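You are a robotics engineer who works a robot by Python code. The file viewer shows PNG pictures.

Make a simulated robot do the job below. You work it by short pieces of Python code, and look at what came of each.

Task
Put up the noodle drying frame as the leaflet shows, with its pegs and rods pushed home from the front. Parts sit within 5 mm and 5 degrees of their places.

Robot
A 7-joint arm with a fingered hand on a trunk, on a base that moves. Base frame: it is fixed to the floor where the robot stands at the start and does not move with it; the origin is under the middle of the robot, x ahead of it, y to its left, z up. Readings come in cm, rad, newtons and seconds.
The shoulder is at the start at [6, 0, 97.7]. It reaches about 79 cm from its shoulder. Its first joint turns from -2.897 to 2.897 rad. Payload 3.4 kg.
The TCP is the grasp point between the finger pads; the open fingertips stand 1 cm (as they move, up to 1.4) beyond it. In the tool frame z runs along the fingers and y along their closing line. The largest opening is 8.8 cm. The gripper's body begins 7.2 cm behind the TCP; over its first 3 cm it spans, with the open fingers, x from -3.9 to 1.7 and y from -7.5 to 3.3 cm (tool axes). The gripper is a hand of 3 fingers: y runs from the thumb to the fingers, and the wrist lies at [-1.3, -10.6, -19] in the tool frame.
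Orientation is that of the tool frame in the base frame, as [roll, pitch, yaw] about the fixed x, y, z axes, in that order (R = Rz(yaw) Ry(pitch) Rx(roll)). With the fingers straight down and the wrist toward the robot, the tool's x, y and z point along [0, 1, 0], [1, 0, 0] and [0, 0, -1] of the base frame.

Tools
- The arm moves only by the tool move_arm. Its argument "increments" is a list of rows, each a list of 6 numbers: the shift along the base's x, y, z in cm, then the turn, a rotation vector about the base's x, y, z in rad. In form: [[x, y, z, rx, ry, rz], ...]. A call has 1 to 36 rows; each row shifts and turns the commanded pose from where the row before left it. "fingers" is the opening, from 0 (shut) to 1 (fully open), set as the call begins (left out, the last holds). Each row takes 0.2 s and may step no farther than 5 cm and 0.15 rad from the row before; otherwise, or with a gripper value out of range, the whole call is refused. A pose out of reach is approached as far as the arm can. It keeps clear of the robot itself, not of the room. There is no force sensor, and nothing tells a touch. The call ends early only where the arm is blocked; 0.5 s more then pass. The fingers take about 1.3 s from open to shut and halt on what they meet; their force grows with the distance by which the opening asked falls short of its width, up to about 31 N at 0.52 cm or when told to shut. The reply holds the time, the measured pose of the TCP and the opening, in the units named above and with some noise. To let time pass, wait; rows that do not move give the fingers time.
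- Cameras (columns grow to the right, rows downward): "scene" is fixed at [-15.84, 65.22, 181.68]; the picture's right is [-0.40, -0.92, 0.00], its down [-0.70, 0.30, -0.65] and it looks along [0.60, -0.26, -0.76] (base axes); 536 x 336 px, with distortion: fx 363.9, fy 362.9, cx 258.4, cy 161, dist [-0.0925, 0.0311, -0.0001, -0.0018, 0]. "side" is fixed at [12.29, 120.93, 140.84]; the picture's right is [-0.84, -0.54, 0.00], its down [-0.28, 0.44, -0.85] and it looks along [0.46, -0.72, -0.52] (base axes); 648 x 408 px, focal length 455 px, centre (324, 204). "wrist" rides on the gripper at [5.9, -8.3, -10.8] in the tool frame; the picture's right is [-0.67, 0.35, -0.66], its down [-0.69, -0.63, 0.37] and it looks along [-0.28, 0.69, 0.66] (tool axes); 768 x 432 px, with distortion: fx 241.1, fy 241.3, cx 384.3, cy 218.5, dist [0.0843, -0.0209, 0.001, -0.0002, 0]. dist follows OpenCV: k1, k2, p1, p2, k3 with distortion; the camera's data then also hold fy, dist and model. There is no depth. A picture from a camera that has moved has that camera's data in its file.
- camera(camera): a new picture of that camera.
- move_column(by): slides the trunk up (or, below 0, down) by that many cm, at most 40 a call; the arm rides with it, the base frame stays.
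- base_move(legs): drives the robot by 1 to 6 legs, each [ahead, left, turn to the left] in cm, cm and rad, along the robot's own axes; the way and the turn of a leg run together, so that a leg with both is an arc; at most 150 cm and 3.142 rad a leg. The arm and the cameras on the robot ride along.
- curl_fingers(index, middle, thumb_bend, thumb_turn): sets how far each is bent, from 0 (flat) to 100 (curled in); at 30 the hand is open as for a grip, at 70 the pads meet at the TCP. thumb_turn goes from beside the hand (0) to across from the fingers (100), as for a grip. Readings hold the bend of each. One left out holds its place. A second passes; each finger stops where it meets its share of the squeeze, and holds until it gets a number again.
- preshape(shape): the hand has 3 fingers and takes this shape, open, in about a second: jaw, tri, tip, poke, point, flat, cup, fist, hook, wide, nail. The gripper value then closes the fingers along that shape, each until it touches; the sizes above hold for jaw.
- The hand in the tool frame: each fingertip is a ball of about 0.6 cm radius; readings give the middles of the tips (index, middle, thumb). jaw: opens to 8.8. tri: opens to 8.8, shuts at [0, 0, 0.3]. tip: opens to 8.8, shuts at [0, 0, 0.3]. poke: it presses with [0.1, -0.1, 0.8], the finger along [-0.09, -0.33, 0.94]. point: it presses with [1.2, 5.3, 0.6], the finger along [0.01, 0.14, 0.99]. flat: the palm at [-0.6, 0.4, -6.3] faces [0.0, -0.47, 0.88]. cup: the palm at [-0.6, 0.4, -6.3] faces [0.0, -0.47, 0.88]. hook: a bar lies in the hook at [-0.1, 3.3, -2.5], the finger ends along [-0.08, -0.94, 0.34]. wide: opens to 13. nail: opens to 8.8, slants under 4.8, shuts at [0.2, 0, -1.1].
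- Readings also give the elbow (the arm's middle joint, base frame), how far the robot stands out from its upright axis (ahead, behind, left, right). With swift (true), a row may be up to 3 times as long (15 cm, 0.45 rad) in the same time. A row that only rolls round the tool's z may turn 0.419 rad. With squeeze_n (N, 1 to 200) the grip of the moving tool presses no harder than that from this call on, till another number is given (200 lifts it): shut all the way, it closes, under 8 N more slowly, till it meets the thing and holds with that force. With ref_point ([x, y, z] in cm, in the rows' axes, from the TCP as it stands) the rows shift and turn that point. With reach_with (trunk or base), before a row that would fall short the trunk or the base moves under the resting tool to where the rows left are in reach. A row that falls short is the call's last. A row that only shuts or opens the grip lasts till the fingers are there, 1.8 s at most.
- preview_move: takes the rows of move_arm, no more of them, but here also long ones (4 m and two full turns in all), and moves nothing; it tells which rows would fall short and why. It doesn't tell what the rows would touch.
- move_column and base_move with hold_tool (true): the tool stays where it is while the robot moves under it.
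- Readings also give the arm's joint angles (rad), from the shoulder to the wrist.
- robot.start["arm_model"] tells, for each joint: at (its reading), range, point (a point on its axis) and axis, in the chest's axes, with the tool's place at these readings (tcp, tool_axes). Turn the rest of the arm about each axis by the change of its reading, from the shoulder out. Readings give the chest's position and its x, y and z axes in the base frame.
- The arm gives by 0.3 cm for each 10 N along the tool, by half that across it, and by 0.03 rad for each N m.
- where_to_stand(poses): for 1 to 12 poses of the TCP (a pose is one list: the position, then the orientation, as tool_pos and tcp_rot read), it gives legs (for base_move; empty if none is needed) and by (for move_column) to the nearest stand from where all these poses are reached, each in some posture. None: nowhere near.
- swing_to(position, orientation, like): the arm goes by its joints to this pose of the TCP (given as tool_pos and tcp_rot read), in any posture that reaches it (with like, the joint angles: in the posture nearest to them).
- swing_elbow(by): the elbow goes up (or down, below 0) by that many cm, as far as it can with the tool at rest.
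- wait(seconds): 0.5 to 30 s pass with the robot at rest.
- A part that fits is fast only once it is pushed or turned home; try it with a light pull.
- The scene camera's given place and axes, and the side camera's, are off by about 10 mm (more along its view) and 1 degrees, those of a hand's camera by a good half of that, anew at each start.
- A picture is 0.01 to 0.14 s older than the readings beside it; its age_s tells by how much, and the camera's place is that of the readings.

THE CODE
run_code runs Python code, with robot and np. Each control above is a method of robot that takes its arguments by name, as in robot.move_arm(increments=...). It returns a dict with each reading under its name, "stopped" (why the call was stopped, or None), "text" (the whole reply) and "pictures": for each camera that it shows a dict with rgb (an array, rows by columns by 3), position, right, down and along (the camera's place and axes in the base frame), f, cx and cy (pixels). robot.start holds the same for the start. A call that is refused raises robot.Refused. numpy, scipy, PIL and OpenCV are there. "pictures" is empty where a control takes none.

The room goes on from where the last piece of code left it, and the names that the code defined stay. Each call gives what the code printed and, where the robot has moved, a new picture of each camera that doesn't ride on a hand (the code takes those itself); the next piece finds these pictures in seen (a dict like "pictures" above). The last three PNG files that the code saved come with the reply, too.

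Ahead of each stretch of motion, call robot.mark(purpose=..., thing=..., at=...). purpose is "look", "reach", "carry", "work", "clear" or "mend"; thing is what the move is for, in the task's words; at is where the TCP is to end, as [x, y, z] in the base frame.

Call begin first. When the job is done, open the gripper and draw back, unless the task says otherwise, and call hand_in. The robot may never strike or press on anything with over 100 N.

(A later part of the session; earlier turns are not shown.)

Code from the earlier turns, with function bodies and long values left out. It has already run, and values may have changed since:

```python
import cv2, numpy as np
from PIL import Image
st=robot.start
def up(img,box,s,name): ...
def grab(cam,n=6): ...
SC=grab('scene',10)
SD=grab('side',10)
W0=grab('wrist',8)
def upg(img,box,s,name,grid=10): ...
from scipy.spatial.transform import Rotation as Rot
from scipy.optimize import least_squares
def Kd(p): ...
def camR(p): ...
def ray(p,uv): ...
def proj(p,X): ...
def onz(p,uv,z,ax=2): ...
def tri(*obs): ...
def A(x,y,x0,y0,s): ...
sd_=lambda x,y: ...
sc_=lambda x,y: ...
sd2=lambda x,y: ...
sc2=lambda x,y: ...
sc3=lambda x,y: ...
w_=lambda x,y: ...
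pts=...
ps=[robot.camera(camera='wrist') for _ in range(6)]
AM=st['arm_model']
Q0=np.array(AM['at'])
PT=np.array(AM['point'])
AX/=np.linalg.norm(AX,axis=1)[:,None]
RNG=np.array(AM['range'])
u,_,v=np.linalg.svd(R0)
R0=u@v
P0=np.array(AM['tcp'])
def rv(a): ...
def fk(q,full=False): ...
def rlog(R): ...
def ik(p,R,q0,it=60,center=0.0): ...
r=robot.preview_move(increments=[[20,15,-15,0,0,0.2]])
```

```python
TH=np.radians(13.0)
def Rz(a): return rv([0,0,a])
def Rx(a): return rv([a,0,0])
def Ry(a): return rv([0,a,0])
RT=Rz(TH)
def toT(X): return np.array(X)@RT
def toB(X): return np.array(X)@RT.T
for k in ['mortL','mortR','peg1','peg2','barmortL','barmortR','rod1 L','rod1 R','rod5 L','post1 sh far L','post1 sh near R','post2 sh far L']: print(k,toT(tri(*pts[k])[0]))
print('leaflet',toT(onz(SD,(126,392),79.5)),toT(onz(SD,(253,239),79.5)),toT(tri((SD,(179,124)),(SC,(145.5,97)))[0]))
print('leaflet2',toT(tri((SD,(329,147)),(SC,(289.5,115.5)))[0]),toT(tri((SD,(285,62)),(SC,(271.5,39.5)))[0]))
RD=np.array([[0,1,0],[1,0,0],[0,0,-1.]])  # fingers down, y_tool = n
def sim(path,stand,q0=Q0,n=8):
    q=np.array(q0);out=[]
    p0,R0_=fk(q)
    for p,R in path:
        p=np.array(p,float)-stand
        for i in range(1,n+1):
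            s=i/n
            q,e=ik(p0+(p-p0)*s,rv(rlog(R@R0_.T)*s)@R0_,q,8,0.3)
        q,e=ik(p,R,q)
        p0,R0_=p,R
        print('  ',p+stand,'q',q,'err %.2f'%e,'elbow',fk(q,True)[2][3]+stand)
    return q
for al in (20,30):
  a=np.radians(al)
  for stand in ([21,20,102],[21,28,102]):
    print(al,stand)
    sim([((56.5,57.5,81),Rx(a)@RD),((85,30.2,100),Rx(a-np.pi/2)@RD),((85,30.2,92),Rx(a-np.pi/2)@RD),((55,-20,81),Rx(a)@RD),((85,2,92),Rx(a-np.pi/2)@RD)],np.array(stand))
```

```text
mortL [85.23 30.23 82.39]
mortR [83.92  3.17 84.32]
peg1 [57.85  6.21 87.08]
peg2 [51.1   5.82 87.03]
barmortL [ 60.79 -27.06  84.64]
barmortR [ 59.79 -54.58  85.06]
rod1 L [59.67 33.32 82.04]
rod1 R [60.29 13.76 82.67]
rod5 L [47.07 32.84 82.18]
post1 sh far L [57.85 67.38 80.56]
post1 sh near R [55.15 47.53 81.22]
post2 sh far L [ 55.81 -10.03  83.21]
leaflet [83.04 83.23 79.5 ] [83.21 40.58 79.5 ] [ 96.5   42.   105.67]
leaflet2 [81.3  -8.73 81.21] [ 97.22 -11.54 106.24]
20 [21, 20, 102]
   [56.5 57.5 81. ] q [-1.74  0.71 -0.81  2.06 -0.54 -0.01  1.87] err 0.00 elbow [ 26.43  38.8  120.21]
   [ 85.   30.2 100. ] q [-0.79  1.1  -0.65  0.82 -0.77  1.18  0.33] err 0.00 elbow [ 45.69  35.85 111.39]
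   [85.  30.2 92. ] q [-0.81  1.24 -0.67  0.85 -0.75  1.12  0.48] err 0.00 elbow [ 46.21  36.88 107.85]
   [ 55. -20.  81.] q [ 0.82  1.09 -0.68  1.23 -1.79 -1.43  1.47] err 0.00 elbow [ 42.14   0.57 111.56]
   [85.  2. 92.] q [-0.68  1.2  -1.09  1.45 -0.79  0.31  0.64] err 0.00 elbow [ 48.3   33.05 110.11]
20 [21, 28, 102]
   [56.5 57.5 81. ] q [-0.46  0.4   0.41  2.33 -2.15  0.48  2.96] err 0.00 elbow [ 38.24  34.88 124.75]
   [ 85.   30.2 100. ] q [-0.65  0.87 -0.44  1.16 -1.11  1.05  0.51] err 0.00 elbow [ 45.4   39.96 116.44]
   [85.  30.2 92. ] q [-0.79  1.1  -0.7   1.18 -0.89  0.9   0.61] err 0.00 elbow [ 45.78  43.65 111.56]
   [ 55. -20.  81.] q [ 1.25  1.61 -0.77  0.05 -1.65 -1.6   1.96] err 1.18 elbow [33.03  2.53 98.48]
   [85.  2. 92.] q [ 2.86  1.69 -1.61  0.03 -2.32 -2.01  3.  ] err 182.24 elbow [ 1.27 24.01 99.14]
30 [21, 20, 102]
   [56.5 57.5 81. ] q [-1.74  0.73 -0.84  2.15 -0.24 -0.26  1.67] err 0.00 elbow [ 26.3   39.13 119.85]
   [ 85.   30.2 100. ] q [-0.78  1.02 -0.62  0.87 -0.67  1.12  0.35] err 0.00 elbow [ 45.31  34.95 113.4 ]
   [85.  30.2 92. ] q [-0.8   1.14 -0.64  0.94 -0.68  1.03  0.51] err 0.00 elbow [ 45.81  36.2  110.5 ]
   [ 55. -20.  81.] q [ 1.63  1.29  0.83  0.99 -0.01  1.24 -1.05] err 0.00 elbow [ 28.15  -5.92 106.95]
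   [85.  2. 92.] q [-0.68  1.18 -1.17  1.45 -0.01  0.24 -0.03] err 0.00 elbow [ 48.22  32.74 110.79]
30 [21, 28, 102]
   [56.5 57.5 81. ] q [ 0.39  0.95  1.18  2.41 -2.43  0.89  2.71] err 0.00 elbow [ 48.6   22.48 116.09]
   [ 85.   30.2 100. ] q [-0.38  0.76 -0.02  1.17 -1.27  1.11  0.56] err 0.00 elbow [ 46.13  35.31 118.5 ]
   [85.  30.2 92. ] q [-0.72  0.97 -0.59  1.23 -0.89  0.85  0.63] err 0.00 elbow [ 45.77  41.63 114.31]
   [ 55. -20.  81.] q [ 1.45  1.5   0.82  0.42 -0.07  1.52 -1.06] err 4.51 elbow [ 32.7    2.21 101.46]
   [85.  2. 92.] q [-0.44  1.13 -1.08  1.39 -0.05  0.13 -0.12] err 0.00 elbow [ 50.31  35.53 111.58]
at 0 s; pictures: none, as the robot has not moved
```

```python
LOG=[];VIEWS={}
last=dict(st)
def rec(r):
    global last
    last=r;LOG.append({k:v for k,v in r.items() if k not in('pictures',)})
    return r
def pose(r=None):
    r=r or last
    return toT(np.array(r['tool_pos'])),RT.T@Rot.from_euler('xyz',r['tcp_rot']).as_matrix()
def camT(p):
    p=dict(p)
    for k in('position','right','down','along'): p[k]=toT(p[k])
    return p
def snap(name,cams=('wrist',),n=6):
    for c in cams:
        p=camT(grab(c,n));p['cam']=c;p['tool']=pose();p['read']={k:v for k,v in last.items() if k not in('pictures','text','arm_model')}
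        VIEWS[name+'_'+c[:2]]=p
    return VIEWS[name+'_'+cams[0][:2]]
for nm,p,c in(('s0_wr',W0,'wrist'),('s0_sc',SC,'scene'),('s0_si',SD,'side')):
    q=camT(p);q['cam']=c;q['tool']=pose(st);q['read']={k:v for k,v in st.items() if k not in('pictures','text','arm_model')};VIEWS[nm]=q
def leg_to(n,l,h=TH):
    x,y,th=last['robot x, y, heading']
    d=Rz(-th)@(toB([n,l,0])-[x,y,0]);a=h-th
    V=np.eye(2) if abs(a)<1e-4 else np.array([[np.sin(a)/a,-(1-np.cos(a))/a],[(1-np.cos(a))/a,np.sin(a)/a]])
    ab=np.linalg.solve(V,d[:2]);return [float(ab[0]),float(ab[1]),float(a)]
def show(r=None):
    r=r or last;p,R=pose(r)
    print('stopped',r['stopped'],'t',r['time_s'],'T pos',p,'rv vs RD',np.degrees(rlog(R@RD.T)),'grip',r['grip_width'],'q',r['joint angles'],'base',toT([*r['robot x, y, heading'][:2],0])[:2],r['robot x, y, heading'][2],'chest z',r['chest position'][2])
robot.mark(purpose='reach',thing='left post',at=toB([56.5,57.5,92]).tolist())
lg=leg_to(20.5,20);print(lg)
r=rec(robot.base_move(legs=[lg]));print(r['text']);show()
v=snap('s1',('wrist','scene','side'));Image.fromarray(v['rgb']).resize((1536,864),Image.BICUBIC).save('a.png')
```

```text
[17.951694598851564, 22.168891100378275, 0.22789280275926285]
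time_s: 2.2
tool_pos: [23.98, 79.55, 101.82]
tcp_rot: [3.141, 0.001, 1.806]
grip_width: 8.75
shape: jaw
bend: [30.0, 30.0, 30.0, 97.0]
fingertips: [[0.51, 4.94, 0.22], [-0.92, 5.05, 0.29], [0.06, -5.05, 0.07]]
joint angles: [-1.609, 0.735, -0.318, 0.773, -0.422, 1.532, 1.372]
elbow: [16.22, 44.9, 115.01]
trunk travel left (down, up): [-45.0, 14.0]
robot x, y, heading: [14.9, 23.94, 0.236]
stands out: [28.1, 27.7, 59.3, 28.0]
chest position: [14.67, 24.32, 97.66]
chest axes: [[0.9729, 0.2312, 0.0007], [-0.2312, 0.9729, -0.0016], [-0.0011, 0.0014, 1.0]]
stopped None t 2.2 T pos [ 41.26  72.12 101.82] rv vs RD [-0.06 -0.03  0.48] grip 8.75 q [-1.609, 0.735, -0.318, 0.773, -0.422, 1.532, 1.372] base [19.9  19.97] 0.236 chest z 97.66
at 2 s; pictures: scene, side, a.png
```

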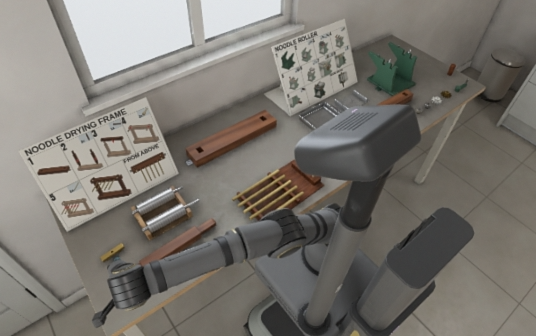

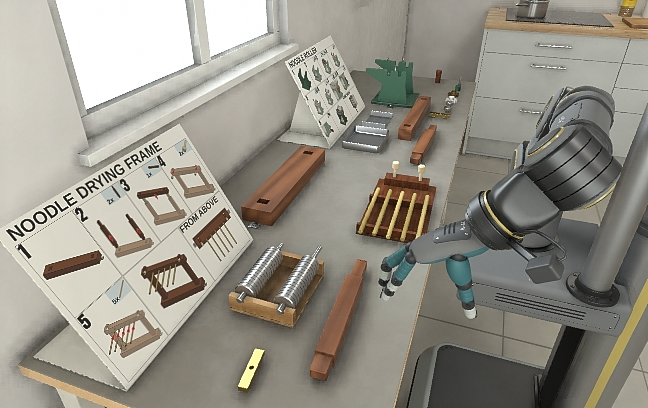

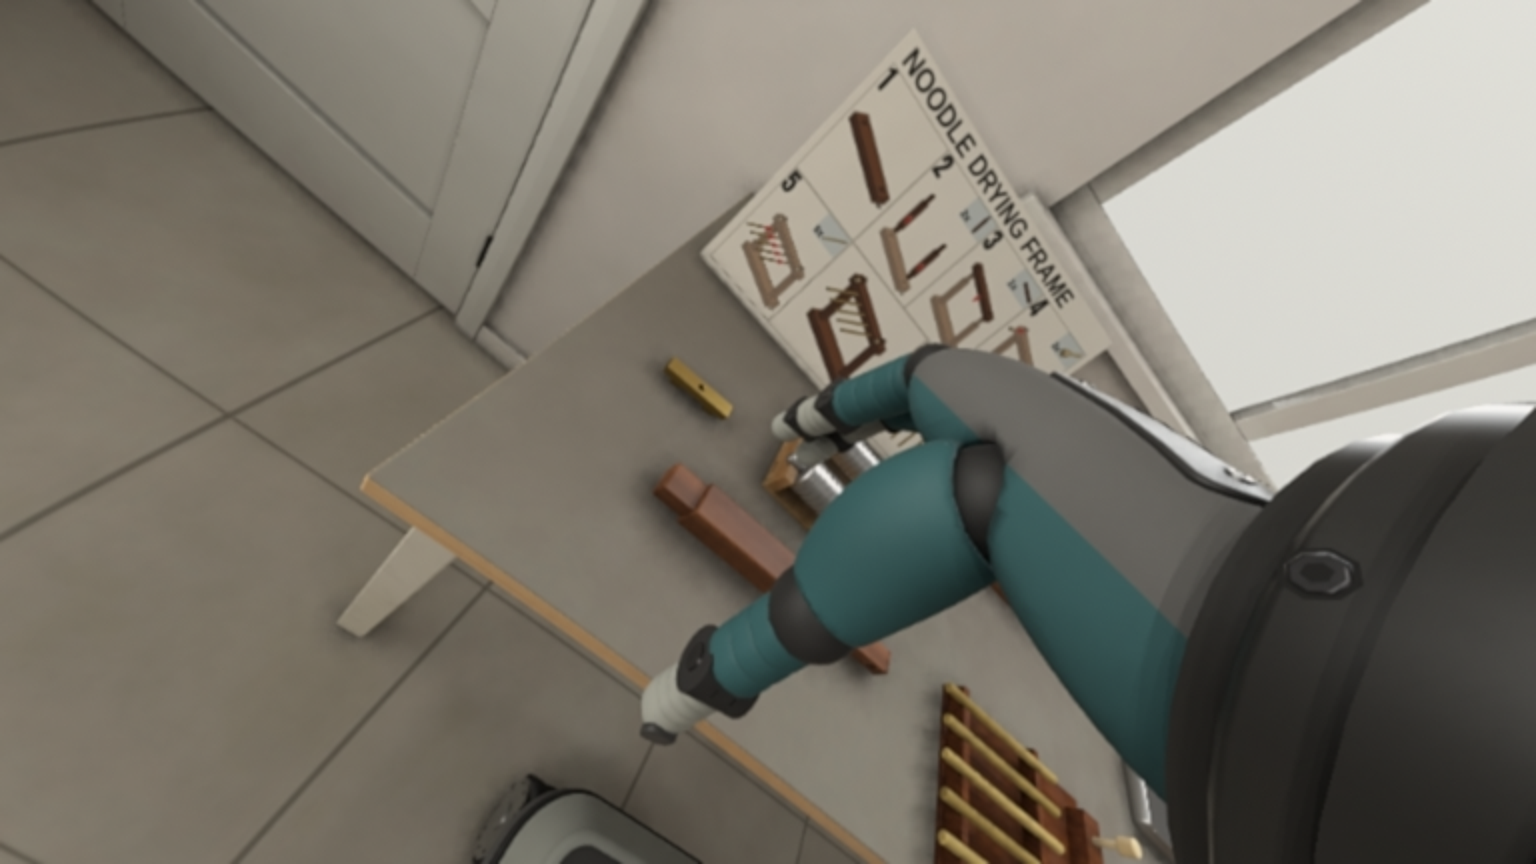

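```python
CMD=list(pose())
def path_rows(wps,start=None,step=3.0,rstep=0.11,ease=True,blend=True):
    # wps: list of (p,R) in the table frame; smooth path through them
    p0,R0_=start or CMD
    P=[np.array(p0,float)];Rs=[R0_]
    for p,R in wps: P.append(np.array(p,float));Rs.append(R if R is not None else Rs[-1])
    L=[max(np.linalg.norm(P[i+1]-P[i])/step,np.linalg.norm(rlog(Rs[i+1]@Rs[i].T))/rstep,1e-6) for i in range(len(wps))]
    S=np.r_[0,np.cumsum(L)];T=S[-1]
    if ease and T>2.5:
        n=int(np.ceil(T+1.5));w=np.ones(n);w[0]=.5;w[-1]=.35;w[-2]=.7
    else:
        n=max(1,int(np.ceil(T-1e-6)));w=np.ones(n)
    ss=np.cumsum(w)/w.sum()*T
    rows=[];pp,RR=P[0],Rs[0]
    for s in ss:
        i=min(np.searchsorted(S,s-1e-9)-1,len(L)-1);i=max(i,0);f=(s-S[i])/L[i]
        p=P[i]+(P[i+1]-P[i])*f;R=rv(rlog(Rs[i+1]@Rs[i].T)*f)@Rs[i]
        rows.append(np.r_[toB(p-pp),toB(rlog(R@RR.T))].tolist());pp,RR=p,R
    return rows,(pp,RR)
def prev(wps,**k):
    rows,_=path_rows(wps,**k)
    r=robot.preview_move(increments=rows[:36]);print(len(rows),'rows;',r['text'].split('\n')[0]);return r
def go(wps,fingers=None,squeeze=None,quiet=False,extra=0,**k):
    global CMD
    rows,end=path_rows(wps,**k)
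    rows+= [[0]*6]*extra
    kw={}
    if fingers is not None: kw['fingers']=fingers
    if squeeze is not None: kw['squeeze_n']=squeeze
    while rows:
        r=rec(robot.move_arm(increments=rows[:36],**kw));rows=rows[36:];kw={}
        if r['stopped']: break
    if r['stopped'] or 'short' in r['text']:
        print(r['text']);CMD=list(pose())
    else: CMD=list(end)
    if not quiet:
        show();p,R=pose();print('   meas-cmd',p-CMD[0],np.degrees(rlog(R@CMD[1].T)))
    return r
AL=np.radians(20)
Rp=Rx(AL)@RD
print('cradle',toT(onz(SD,sd_(291,789),79.5)),toT(onz(SD,sd_(416,580),79.5)))
prev([((56.3,54.5,90),Rp)])
prev([((56.3,54.5,90),Rp),((56.3,57.5,80.5),Rp),((56.3,57.5,92),Rp),((80,33,100),Rx(AL-np.pi/2)@RD),((85,30,92),None)],step=4.5,rstep=.14)
```

```text
cradle [64.17 62.24 79.5 ] [63.75 46.85 79.5 ]
11 rows; every row is in reach
26 rows; every row is in reach
at 2 s; pictures: scene, side
```

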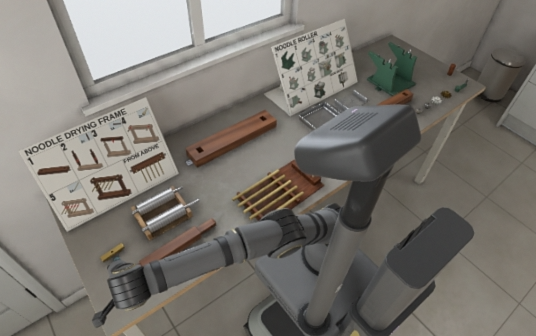

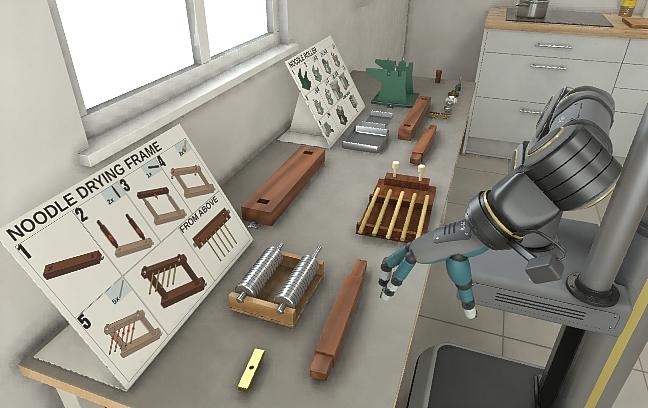

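```python
robot.mark(purpose='reach',thing='left post',at=toB([56.3,57.5,80.5]).tolist())
go([((56.3,54.5,89),Rp)],fingers=0.72)
v=snap('s2',('wrist','scene','side'));Image.fromarray(v['rgb']).resize((1536,864),Image.BICUBIC).save('a.png')
print(last['text'])
```

```text
stopped None t 5.0 T pos [56.12 54.24 89.09] rv vs RD [20.    0.27 -0.21] grip 6.27 q [-1.459, 0.134, -0.569, 2.126, -0.792, 0.353, 1.723] base [19.89 19.97] 0.236 chest z 97.71
   meas-cmd [-0.18 -0.26  0.09] [-0.    0.3  -0.16]
time_s: 5.0
tool_pos: [42.48, 65.47, 89.09]
tcp_rot: [-3.136, -0.349, 1.793]
grip_width: 6.27
shape: jaw
bend: [41.0, 41.0, 42.0, 99.0]
fingertips: [[0.49, 3.82, 0.38], [-0.83, 3.7, 0.41], [0.05, -3.76, 0.15]]
joint angles: [-1.459, 0.134, -0.569, 2.126, -0.792, 0.353, 1.723]
elbow: [21.78, 31.71, 123.3]
joints allow a turn about the tool's z of: [2.618, -5.411]
trunk travel left (down, up): [-45.0, 14.0]
robot x, y, heading: [14.89, 23.93, 0.236]
stands out: [42.7, 27.7, 36.8, 28.0]
chest position: [14.64, 24.24, 97.71]
chest axes: [[0.9729, 0.2311, 0.0006], [-0.2311, 0.9729, -0.001], [-0.0008, 0.0008, 1.0]]
at 5 s; pictures: scene, side, a.png
```

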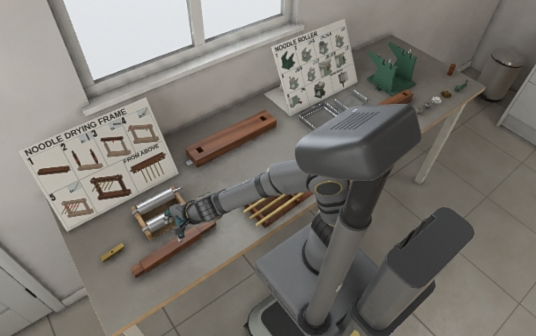

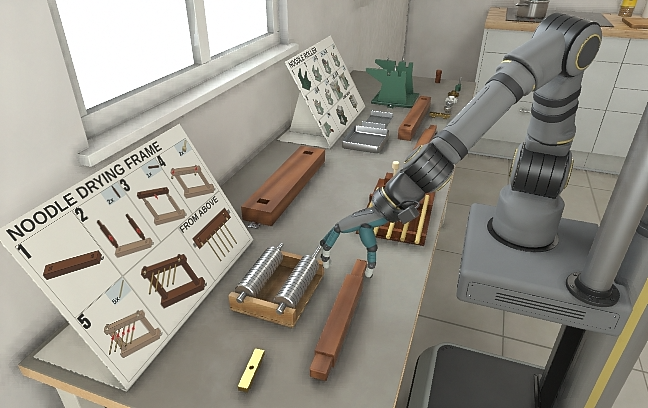

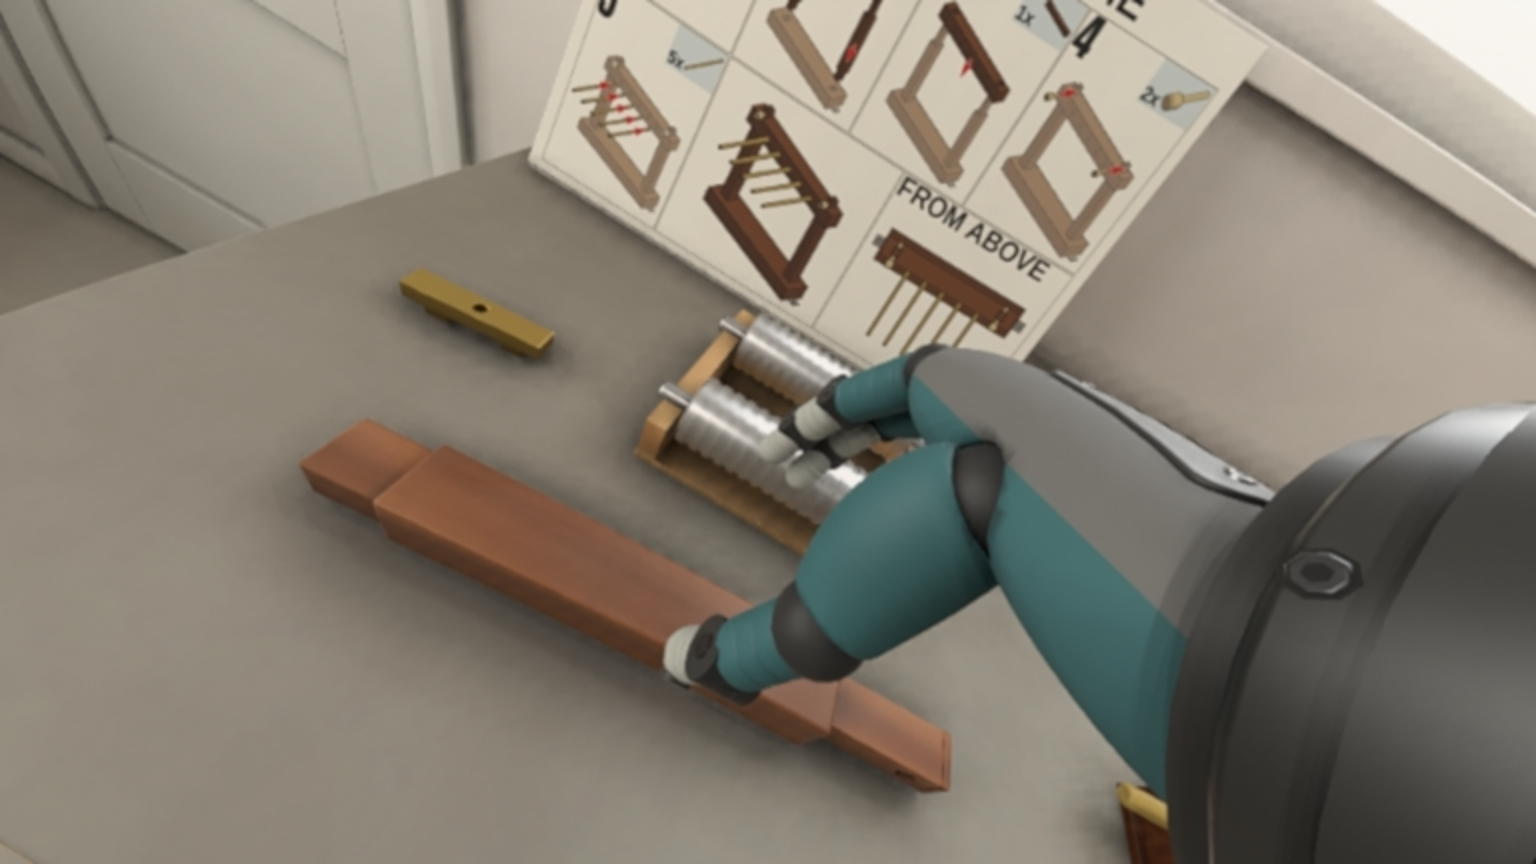

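```python
CAL={'wrist':np.zeros(6),'scene':np.zeros(6),'side':np.zeros(6)}
VD={}
def cc(name,cal=None,vd=None):
    v=VIEWS[name];cal=cal or CAL;d=cal[v['cam']]
    if '_R' not in v: v['_R']=camR(v)
    R=v['_R'];t=np.array(v['position'],float)
    t=t+R@d[:3];R=R@rv(d[3:])
    e=(vd if vd is not None else VD).get(name)
    if e is not None:
        c=v['tool'][0];Re=rv(e[3:]);t=c+Re@(t-c)+e[:3];R=Re@R
    o={k:v[k] for k in('f','cx','cy','rgb') }
    o['fy']=v.get('fy',v['f']);o['dist']=np.array(v.get('dist',np.zeros(5)),float);o['position']=t;o['right'],o['down'],o['along']=R.T;o['R']=R
    return o
_camR=camR
def camR(p): return p['R'] if 'R' in p else _camR(p)
def rect(c,O,U,V,w,h,res,interp=cv2.INTER_CUBIC):
    us,vs=np.meshgrid(np.arange(int(w/res))*res,np.arange(int(h/res))*res)
    X=np.array(O)+us[...,None]*np.array(U)+vs[...,None]*np.array(V)
    uv=proj(c,X.reshape(-1,3)).reshape(*us.shape,2).astype(np.float32)
    cam=(X-c['position'])@c['R'];bad=(cam[...,2]<0.5)|(np.hypot(cam[...,0],cam[...,1])>1.9*cam[...,2])
    uv[bad]=-100
    return cv2.remap(c['rgb'],uv[...,0],uv[...,1],interp),uv
LO=np.array([96.5,84.,105.7]);LU=np.array([0,-1.,0]);LV=np.array([83.1-96.5,0,79.5-105.7]);LV/=np.linalg.norm(LV)
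names=['s2_wr','s1_wr','s0_wr','s0_si','s0_sc']
ims=[rect(cc(n),LO-2*LU-2*LV,LU,LV,47,34,0.1)[0] for n in names]
Image.fromarray(np.vstack([np.hstack(ims[:3]),np.hstack(ims[3:]+[ims[0]*0])])).save('a.png')
big=rect(cc('s2_wr'),LO,LU,LV,44,31,0.03)[0];Image.fromarray(big).save('b.png')
```

```text
at 5 s; pictures: a.png, b.png
```

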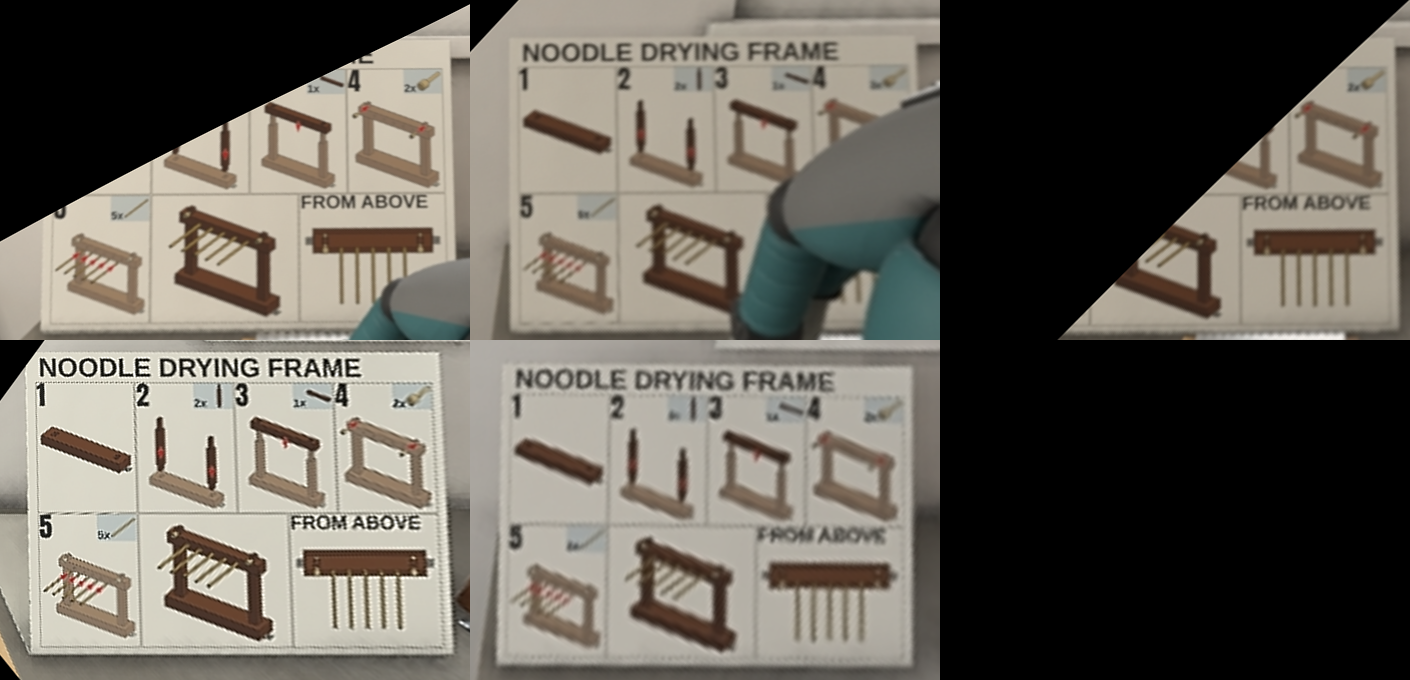

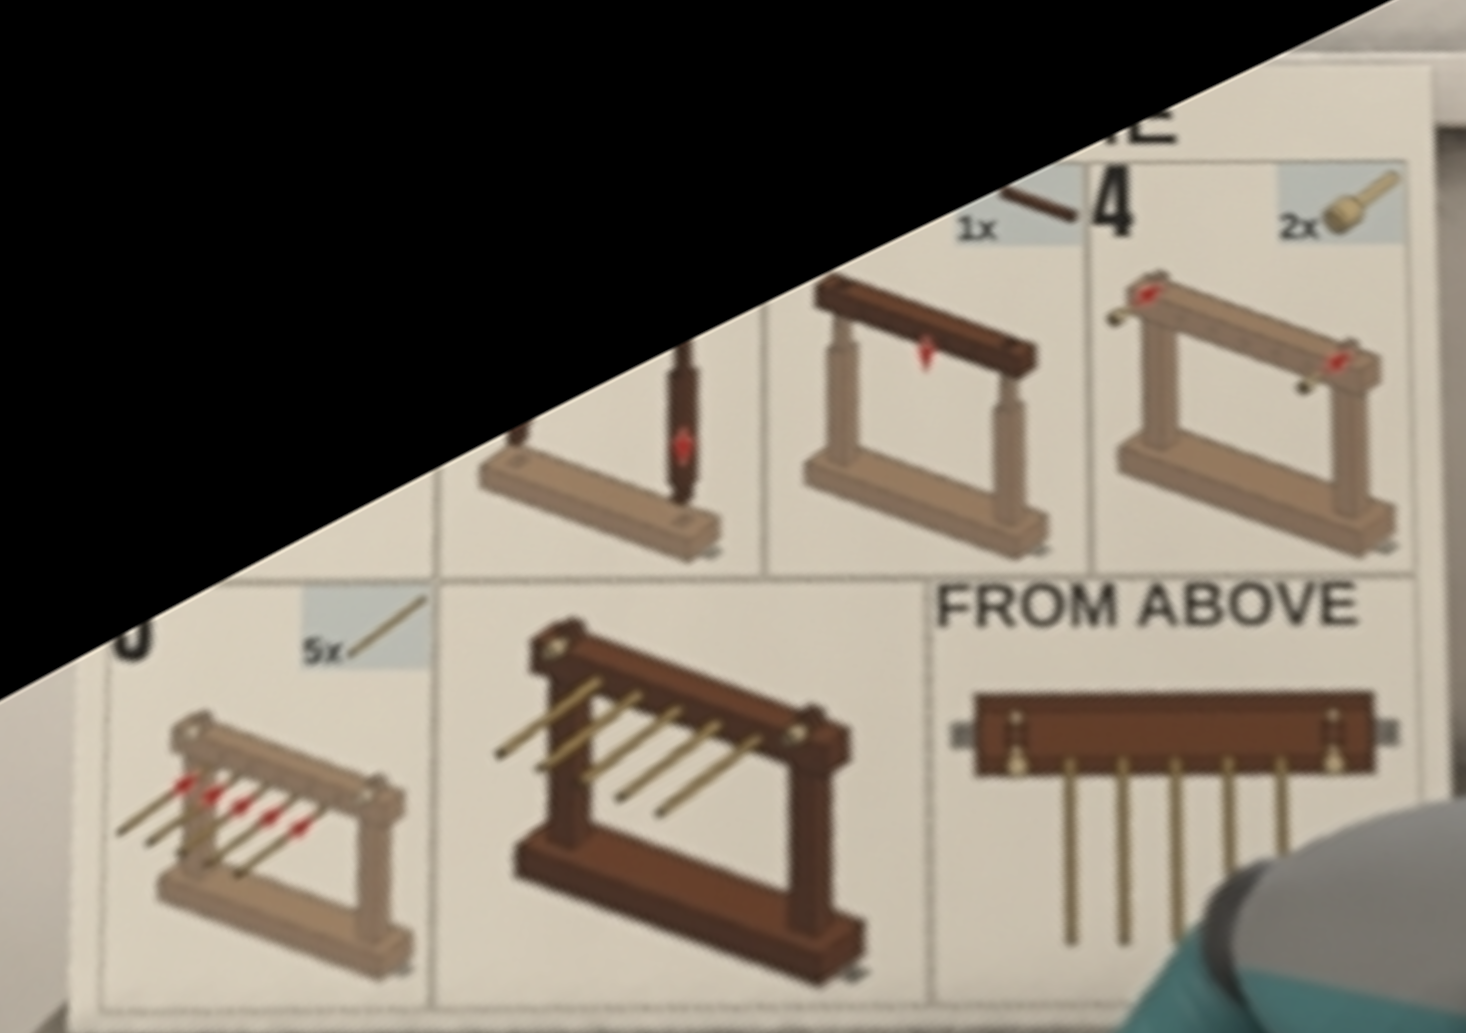

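```python
HANDPOLY=np.array([[660,640],[700,605],[770,580],[800,520],[760,470],[750,440],[830,370],[920,335],[1000,345],[1070,360],[1200,435],[1265,485],[1340,430],[1536,390],[1536,864],[1160,864],[1160,795],[1080,720],[990,590],[870,670],[760,715],[690,700]])/2
def handmask(name):
    m=np.zeros(VIEWS[name]['rgb'].shape[:2],np.uint8)
    if VIEWS[name]['cam']=='wrist':
        cv2.fillPoly(m,[HANDPOLY.round().astype(np.int32)],1)
    for P in VIEWS[name].get('excl',[]): cv2.fillPoly(m,[np.array(P).round().astype(np.int32)],1)
    return m
def gray(im,s=0):
    g=im.astype(np.float32).mean(2)
    return cv2.GaussianBlur(g,(0,0),s) if s else g
def subpix(r):
    y,x=np.unravel_index(r.argmax(),r.shape)
    if not(0<x<r.shape[1]-1 and 0<y<r.shape[0]-1): return None
    dx=.5*(r[y,x-1]-r[y,x+1])/(r[y,x-1]-2*r[y,x]+r[y,x+1]);dy=.5*(r[y-1,x]-r[y+1,x])/(r[y-1,x]-2*r[y,x]+r[y+1,x])
    return x+dx,y+dy,r[y,x]
OBS={}  # point name -> {view: uv}
def match_plane(tag,ref,views,O,U,V,w,h,centres,res=0.1,hw=18,sr=22,thr=0.8,blur=1.2):
    O=np.array(O)
    rr,_=rect(cc(ref),O,U,V,w,h,res);gr=gray(rr,blur)
    for i,(x,y) in enumerate(centres):
        OBS.setdefault(f'{tag}{i}',{})[ref]=proj(cc(ref),O+x*res*U+y*res*V)[0]
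    for n in views:
        c=cc(n);im,uv=rect(c,O,U,V,w,h,res);g=gray(im,blur*.6)
        ok=cv2.remap(1-handmask(n),uv[...,0],uv[...,1],cv2.INTER_NEAREST);cnt=0
        for i,(x,y) in enumerate(centres):
            T=gr[y-hw:y+hw+1,x-hw:x+hw+1]
            x0,y0=max(0,x-hw-sr),max(0,y-hw-sr)
            S=g[y0:y+hw+sr+1,x0:x+hw+sr+1]
            s=subpix(cv2.matchTemplate(S,T,cv2.TM_CCOEFF_NORMED))
            OBS[f'{tag}{i}'].pop(n,None)
            if s is None or s[2]<thr: continue
            X,Y=s[0]+x0+hw,s[1]+y0+hw
            if ok[int(Y)-hw:int(Y)+hw+1,int(X)-hw:int(X)+hw+1].min()==0: continue
            OBS[f'{tag}{i}'][n]=proj(c,O+X*res*U+Y*res*V)[0];cnt+=1
        print(n,cnt,end='; ')
LC=[(60,32),(130,32),(190,32),(260,32),(335,32),(45,58),(145,58),(243,58),(340,58),(412,58),(58,100),(112,118),(160,88),(212,112),(160,142),(212,155),(262,88),(310,100),(262,142),(312,155),(360,88),(418,105),(360,142),(412,155),(45,187),(115,187),(78,228),(118,240),(80,272),(120,282),(180,208),(250,228),(180,262),(255,280),(310,186),(400,186),(315,222),(415,222),(335,275),(395,275)]
match_plane('L','s0_si',['s0_wr','s1_wr','s2_wr','s0_sc'],LO-2*LU-2*LV,LU,LV,47,34,LC)
upg(VIEWS['s2_wr']['rgb'],(140,195,260,275),10,'a.png')
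upg(VIEWS['s2_wr']['rgb'],(380,325,490,405),10,'b.png')
upg(VIEWS['s1_wr']['rgb'],(160,160,460,345),5,'c.png')
```

```text
s0_wr 10; s1_wr 13; s2_wr 16; s0_sc 40;
at 5 s; pictures: a.png, b.png, c.png
```

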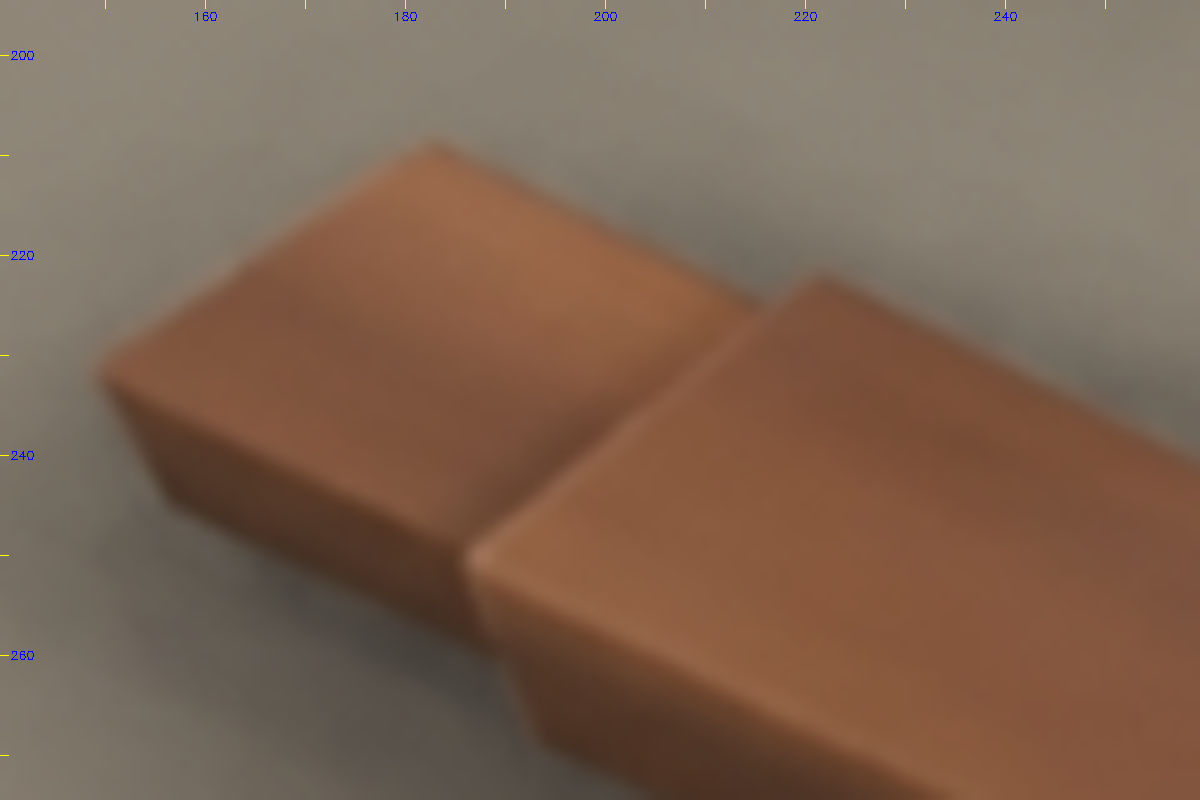

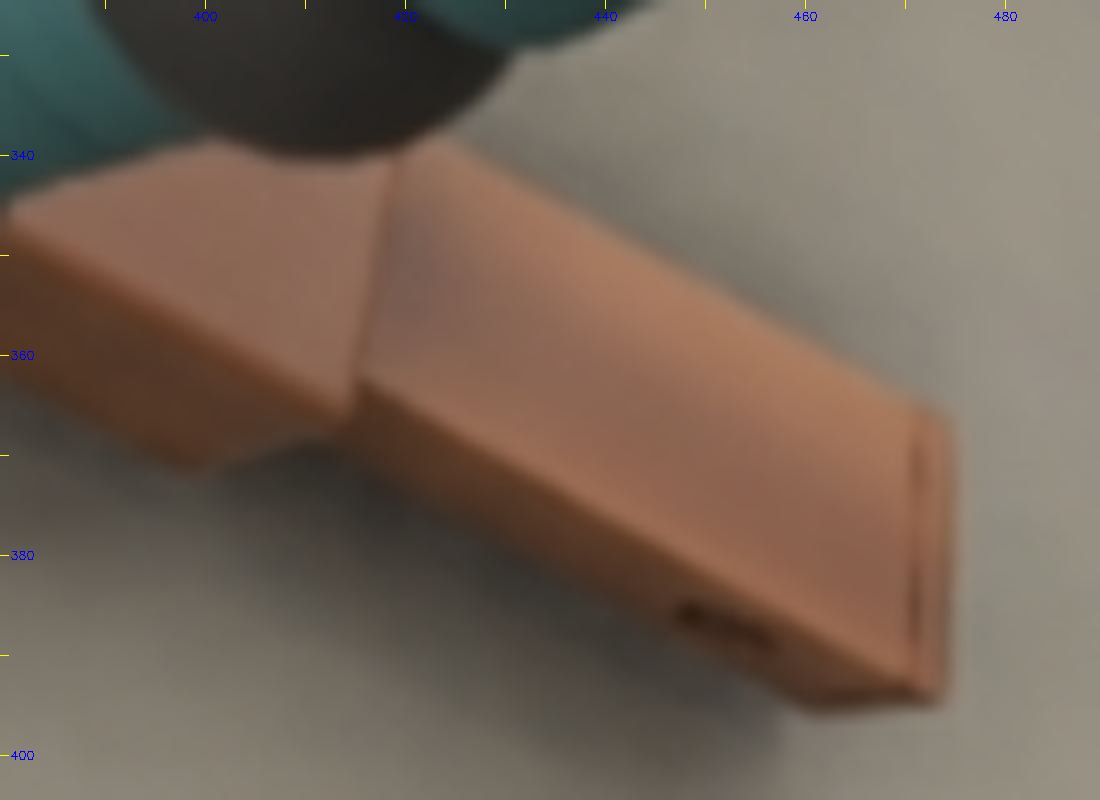

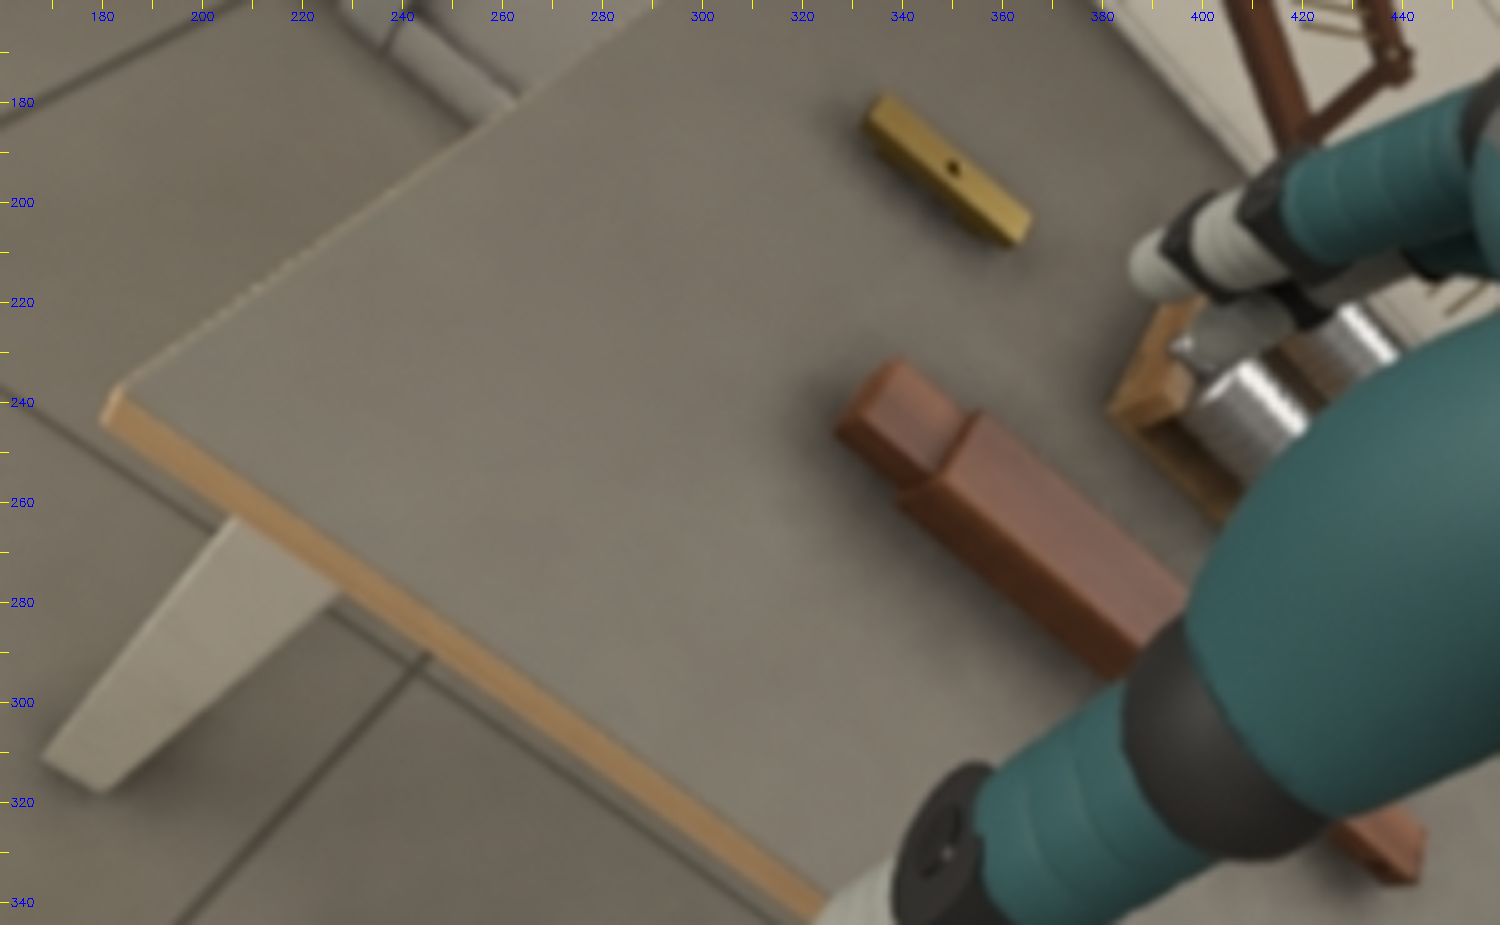

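```python
from scipy.ndimage import map_coordinates
def rays(c,uv):
    K,d=Kd(c);n=cv2.undistortPointsIter(np.array(uv,float).reshape(-1,1,2),K,d,None,None,(3,30,1e-10))[:,0]
    v=np.c_[n,np.ones(len(n))]@c['R'].T;return v/np.linalg.norm(v,axis=1)[:,None]
def feat(name):
    v=VIEWS[name]
    if '_F' not in v:
        im=v['rgb'].astype(np.float32);Y=im@np.array([.3,.59,.11],np.float32)
        v['_F']=np.stack([Y,1.5*(im[...,0]-im[...,1]),1.0*(im[...,1]-im[...,2])])
    return v['_F']
def occluded(o,X,boxes,eps=0.08):
    occ=np.zeros(len(X),bool)
    for c,R,h in boxes:
        a=(o-c)@R;d=(X-o)@R;hh=np.maximum(np.array(h)-eps,1e-3)
        d=np.where(np.abs(d)<1e-9,1e-9,d)
        t1=(-hh-a)/d;t2=(hh-a)/d
        tn=np.minimum(t1,t2).max(1);tf=np.maximum(t1,t2).min(1)
        occ|=(tn<tf)&(tn<1)&(tf>0)
    return occ
def box_segs(c,R,h,skip=()):
    out=[]
    for ax in range(3):
        i,j=[k for k in range(3) if k!=ax]
        for si in(-1,1):
            for sj in(-1,1):
                if (i,si) in skip or (j,sj) in skip: continue
                a=np.zeros(3);a[i]=si;a[j]=sj;b=a.copy();a[ax]=-1;b[ax]=1
                out.append((c+R@(a*h),c+R@(b*h)))
    return out
def find_edges(name,c,segs,boxes,w,spacing=3.0,margin=2.5,ming=2.0,zmin=None):
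    F=feat(name);hm=handmask(name);H,W=hm.shape;res=[]
    hm=cv2.dilate(hm,np.ones((5,5),np.uint8))
    offs=np.arange(-w-1,w+1.01,0.25)
    for k,(a,b) in enumerate(segs):
        if min((a-c['position'])@c['along'],(b-c['position'])@c['along'])<2: continue
        uv=proj(c,[a,b]);L=min(np.linalg.norm(uv[1]-uv[0]),600)
        if L<2*margin+1: continue
        n=int(np.clip((L-2*margin)/spacing+1,1,14));ts=np.linspace(margin/L,1-margin/L,n) if n>1 else np.array([.5])
        X=a+ts[:,None]*(b-a);p=proj(c,X);t=proj(c,X+(b-a)*1e-3)-p;t/=np.linalg.norm(t,axis=1)[:,None];nr=np.c_[-t[:,1],t[:,0]]
        ok=~occluded(c['position'],X,boxes)&(p[:,0]>4)&(p[:,0]<W-5)&(p[:,1]>4)&(p[:,1]<H-5)
        cam=(X-c['position'])@c['R'];ok&=np.hypot(cam[:,0],cam[:,1])<1.9*cam[:,2]
        if zmin is not None: ok&=X[:,2]>zmin
        for i in np.where(ok)[0]:
            if hm[int(p[i,1]),int(p[i,0])]: continue
            G=p[i]+offs[:,None,None]*nr[i]+np.array([-1.2,-.6,0,.6,1.2])[None,:,None]*t[i]
            pr=np.stack([map_coordinates(f,[G[...,1],G[...,0]],order=1,mode='nearest').mean(1) for f in F])
            g=np.linalg.norm(pr[:,6:]-pr[:,:-6],axis=0)/1.5;o=offs[3:-3]
            pk=[j for j in range(1,len(g)-1) if g[j]>=g[j-1] and g[j]>g[j+1] and g[j]>ming]
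            if not pk: continue
            j=max(pk,key=lambda j:g[j]*np.exp(-.5*(o[j]/(0.7*w))**2))
            lo,hi=max(0,j-4),min(len(g),j+5);ww=np.clip(g[lo:hi]-.7*g[j],0,None);oo=(ww*o[lo:hi]).sum()/ww.sum()
            res.append((k,ts[i],*(p[i]+oo*nr[i]),*nr[i],g[j]))
    return np.array(res).reshape(-1,7)
# parameter store
PAR={};PRI={}
def setp(k,val,sig,prior=None):
    PAR[k]=np.atleast_1d(np.array(val,float));PRI[k]=(np.array(PAR[k] if prior is None else prior,float),np.ones(len(PAR[k]))*sig)
dg=np.pi/180
setp('wrist',np.zeros(6),np.array([.4,.4,.5,.45*dg,.45*dg,.45*dg]))
for k in('scene','side'): setp(k,np.zeros(6),np.array([.7,.7,1.3,.7*dg,.7*dg,.7*dg]))
def C(name,P=None):
    P=P or PAR
    return cc(name,P,{name:P['vd_'+name]} if 'vd_'+name in P else {})
def addvd(name): 
    if 'vd_'+name not in PAR: setp('vd_'+name,np.zeros(6),np.array([.03,.03,.03,.001,.001,.001]))
FIX={}  # fixed 3D points: name -> X
def solve(free,edges=(),points=(),ws=(3,2,1.5),sig_e=0.45,sig_p=0.4,verbose=True,extra=None,**fk_):
    # edges: list of (view, model fn(P,view)->(segs,boxes))
    idx=np.cumsum([0]+[len(PAR[k]) for k in free])
    def unpack(x):
        P=dict(PAR)
        for i,k in enumerate(free): P[k]=x[idx[i]:idx[i+1]]
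        return P
    pv={}
    for j,pn in enumerate(points):
        for vn,uv in OBS[pn].items(): pv.setdefault(vn,[]).append((j,*uv))
    pv={k:np.array(v) for k,v in pv.items()}
    nrm={k:rays(C(k),v[:,1:])@C(k)['R'] for k,v in pv.items()}
    def tripts(cams):
        n=len(points);Xs=None
        for it in range(2):
            Am=np.zeros((n,3,3));bm=np.zeros((n,3))
            for k,v in pv.items():
                c=cams[k];d=nrm[k]@c['R'].T;j=v[:,0].astype(int)
                M=np.eye(3)-d[:,:,None]*d[:,None,:]
                if Xs is not None: M=M*((c['f']/np.linalg.norm(Xs[j]-c['position'],axis=1))**2)[:,None,None]
                np.add.at(Am,j,M);np.add.at(bm,j,M@c['position'])
            Xs=np.linalg.solve(Am+1e-9*np.eye(3),bm[...,None])[...,0]
            for j,pn in enumerate(points):
                if pn in FIX: Xs[j]=FIX[pn]
        return Xs
    for w in (ws if edges else ws[:1]):
        E=[]
        for vn,fn in edges:
            segs,boxes=fn(PAR,vn);E.append(find_edges(vn,C(vn),segs,boxes,w,**fk_))
        def res(x,parts=False):
            P=unpack(x);cams={k:C(k,P) for k in set(pv)|{e[0] for e in edges}};out=[];lab=[]
            for (vn,fn),e in zip(edges,E):
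                if not len(e): continue
                S=np.array(fn(P,vn)[0]);k=e[:,0].astype(int);X=S[k,0]+e[:,1:2]*(S[k,1]-S[k,0])
                out.append(((proj(cams[vn],X)-e[:,2:4])*e[:,4:6]).sum(1)/sig_e);lab.append(vn+':'+fn.__name__)
            if points:
                Xs=tripts(cams)
                for k,v in pv.items():
                    out.append((proj(cams[k],Xs[v[:,0].astype(int)])-v[:,1:]).ravel()/sig_p);lab.append(k+':pts')
            if parts: return dict(zip(lab,out)),(Xs if points else None)
            r=np.concatenate(out);r=np.sign(r)*np.sqrt(2.25*np.log1p(r*r/2.25))
            pr=[(P[k]-PRI[k][0])/PRI[k][1] for k in free]
            if extra: pr.append(np.atleast_1d(extra(P)))
            return np.concatenate([r]+pr)
        x0=np.concatenate([PAR[k] for k in free]);sc=np.concatenate([np.minimum(PRI[k][1],1) for k in free])
        s=least_squares(res,x0,x_scale=sc,max_nfev=25,ftol=1e-5)
        PAR.update({k:v.copy() for k,v in unpack(s.x).items() if k in free})
    global EDG,SD_,PX
    EDG={(vn,fn.__name__):e for (vn,fn),e in zip(edges,E)}
    cov=np.linalg.pinv(s.jac.T@s.jac);sd=np.sqrt(np.diag(cov));SD_={k:sd[idx[i]:idx[i+1]] for i,k in enumerate(free)}
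    parts,Xs=res(s.x,True)
    if points: PX=dict(zip(points,Xs))
    if verbose:
        print('; '.join(f"{k} n{len(v)} {np.median(np.abs(v))*1.48*sig_e:.2f}" for k,v in parts.items()))
        for k in free:
            if k.startswith('vd_') and verbose<2: continue
            a,b=PAR[k].copy(),SD_[k].copy()
            if len(a)==6 and not k.startswith('d_'): a[3:]/=dg;b[3:]/=dg
            print(k,a,'+-',b)
def overlay(vn,fns,box,s,name=None,dots=True):
    c=C(vn);x0,y0,x1,y1=box
    im=cv2.resize(c['rgb'][y0:y1,x0:x1],None,fx=s,fy=s,interpolation=cv2.INTER_CUBIC).copy()
    f=lambda p:((p-[x0,y0]+.5)*s-.5)
    for fn in fns:
        segs,boxes=fn(PAR,vn)
        for a,b in segs:
            X=a+np.linspace(0,1,40)[:,None]*(b-a);ok=~occluded(c['position'],X,boxes)&((X-c['position'])@c['along']>2);p=f(proj(c,X))
            for i in range(39):
                if ok[i] and ok[i+1] and np.abs(p[i:i+2]).max()<1e4: cv2.line(im,tuple((p[i]*16).astype(int).tolist()),tuple((p[i+1]*16).astype(int).tolist()),(0,255,0),1,cv2.LINE_AA,4)
        if dots:
            for e in globals().get('EDG',{}).get((vn,fn.__name__),[]): cv2.circle(im,tuple(f(e[2:4]).round().astype(int).tolist()),2,(255,255,0),-1)
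    if name: Image.fromarray(im).save(name)
    return im
# post: own frame has z along the post (up), x along the cross hole; origin at the lower shoulder
setp('d_post',[3.1,2.9,19.8, 2.4,2.0,3.4, 2.2,1.6,6.5],1.0)
def post_geom(o,R,d):
    B=[(o+R@[0,0,d[2]/2],R,np.array([d[0],d[1],d[2]])/2),(o+R@[0,0,-d[5]/2],R,np.array([d[3],d[4],d[5]])/2),(o+R@[0,0,d[2]+d[8]/2],R,np.array([d[6],d[7],d[8]])/2)]
    return box_segs(*B[0])+box_segs(*B[1],skip=[(2,1)])+box_segs(*B[2],skip=[(2,-1)]),B
setp('ztab',[78],3);setp('p1lie',[56.3,67.2,0],np.array([3,3,.2]))
def post1_lie(P,vn):
    d=P['d_post'];p=P['p1lie'];return post_geom(np.array([p[0],p[1],P['ztab'][0]+d[1]/2]),Rz(p[2])@Rx(np.pi/2),d)
s1c=lambda x,y:A(x,y,160,160,5);s2a=lambda x,y:A(x,y,140,195,10);s2b=lambda x,y:A(x,y,380,325,10)
OBS['brass']={'s0_si':sd_(126,949),'s0_sc':sc3(177,654),'s0_wr':w_(247,101),'s1_wr':s1c(953,168),'s2_wr':A(480,308,0,0,2)}
OBS['pFL']={'s0_si':sd_(381,882),'s0_sc':sc3(395,735),'s0_wr':w_(274,296),'s1_wr':s1c(980,410),'s2_wr':s2a(820,268)}
OBS['pNL']={'s0_si':sd_(453,902),'s0_sc':sc3(440,797),'s0_wr':w_(211,342),'s1_wr':s1c(940,482),'s2_wr':s2a(468,556)}
OBS['pNR']={'s0_si':sd_(571,588),'s0_sc':sc3(885,500),'s0_wr':w_(757,703),'s2_wr':s2b(353,420)}
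OBS['mortL']={'s0_si':sd_(172,285),'s0_sc':sc_(148,349),'s0_wr':w_(1136,558)}
for k in ['mortR','peg1','peg2','barmortL','barmortR']: OBS[k]={'s0_si':pts[k][0][1],'s0_sc':pts[k][1][1]}
for n in('s0_wr','s1_wr','s2_wr'): addvd(n)
PTS=[k for k,v in OBS.items() if len(v)>1]
solve(['wrist','scene','side','vd_s0_wr','vd_s1_wr','vd_s2_wr'],points=PTS,verbose=2)
for k in['brass','pFL','pNL','pNR','mortL','mortR','peg1','peg2','barmortL','barmortR']: print(k,PX[k])
```

```text
s0_si:pts n100 0.05; s0_sc:pts n100 0.07; s1_wr:pts n32 0.13; s2_wr:pts n40 0.09; s0_wr:pts n30 0.12
wrist [ 0.11 -0.39 -0.08  0.24  0.11  0.36] +- [0.26 0.22 0.25 0.16 0.16 0.12]
scene [ 0.28  0.23 -1.4   0.65  0.46 -0.22] +- [0.46 0.53 0.4  0.24 0.24 0.16]
side [ 0.01  0.32  0.96 -0.1   0.01 -0.43] +- [0.41 0.33 0.3  0.17 0.27 0.16]
vd_s0_wr [ 0.01 -0.    0.   -0.01  0.02 -0.  ] +- [0.03 0.03 0.03 0.05 0.05 0.05]
vd_s1_wr [ 0.    0.01  0.    0.01 -0.02 -0.01] +- [0.03 0.03 0.03 0.06 0.05 0.05]
vd_s2_wr [-0.01 -0.   -0.    0.   -0.01  0.01] +- [0.03 0.03 0.03 0.05 0.05 0.05]
brass [66.57 72.7  79.56]
pFL [57.88 67.02 80.9 ]
pNL [54.67 66.9  80.83]
pNR [55.4  47.05 81.07]
mortL [85.95 29.4  82.11]
mortR [85.98 -0.52 82.15]
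peg1 [58.93  2.89 85.17]
peg2 [51.97  2.5  85.14]
barmortL [ 62.37 -32.54  82.23]
barmortR [ 61.66 -62.25  82.33]
at 5 s; pictures: none, as the robot has not moved
```

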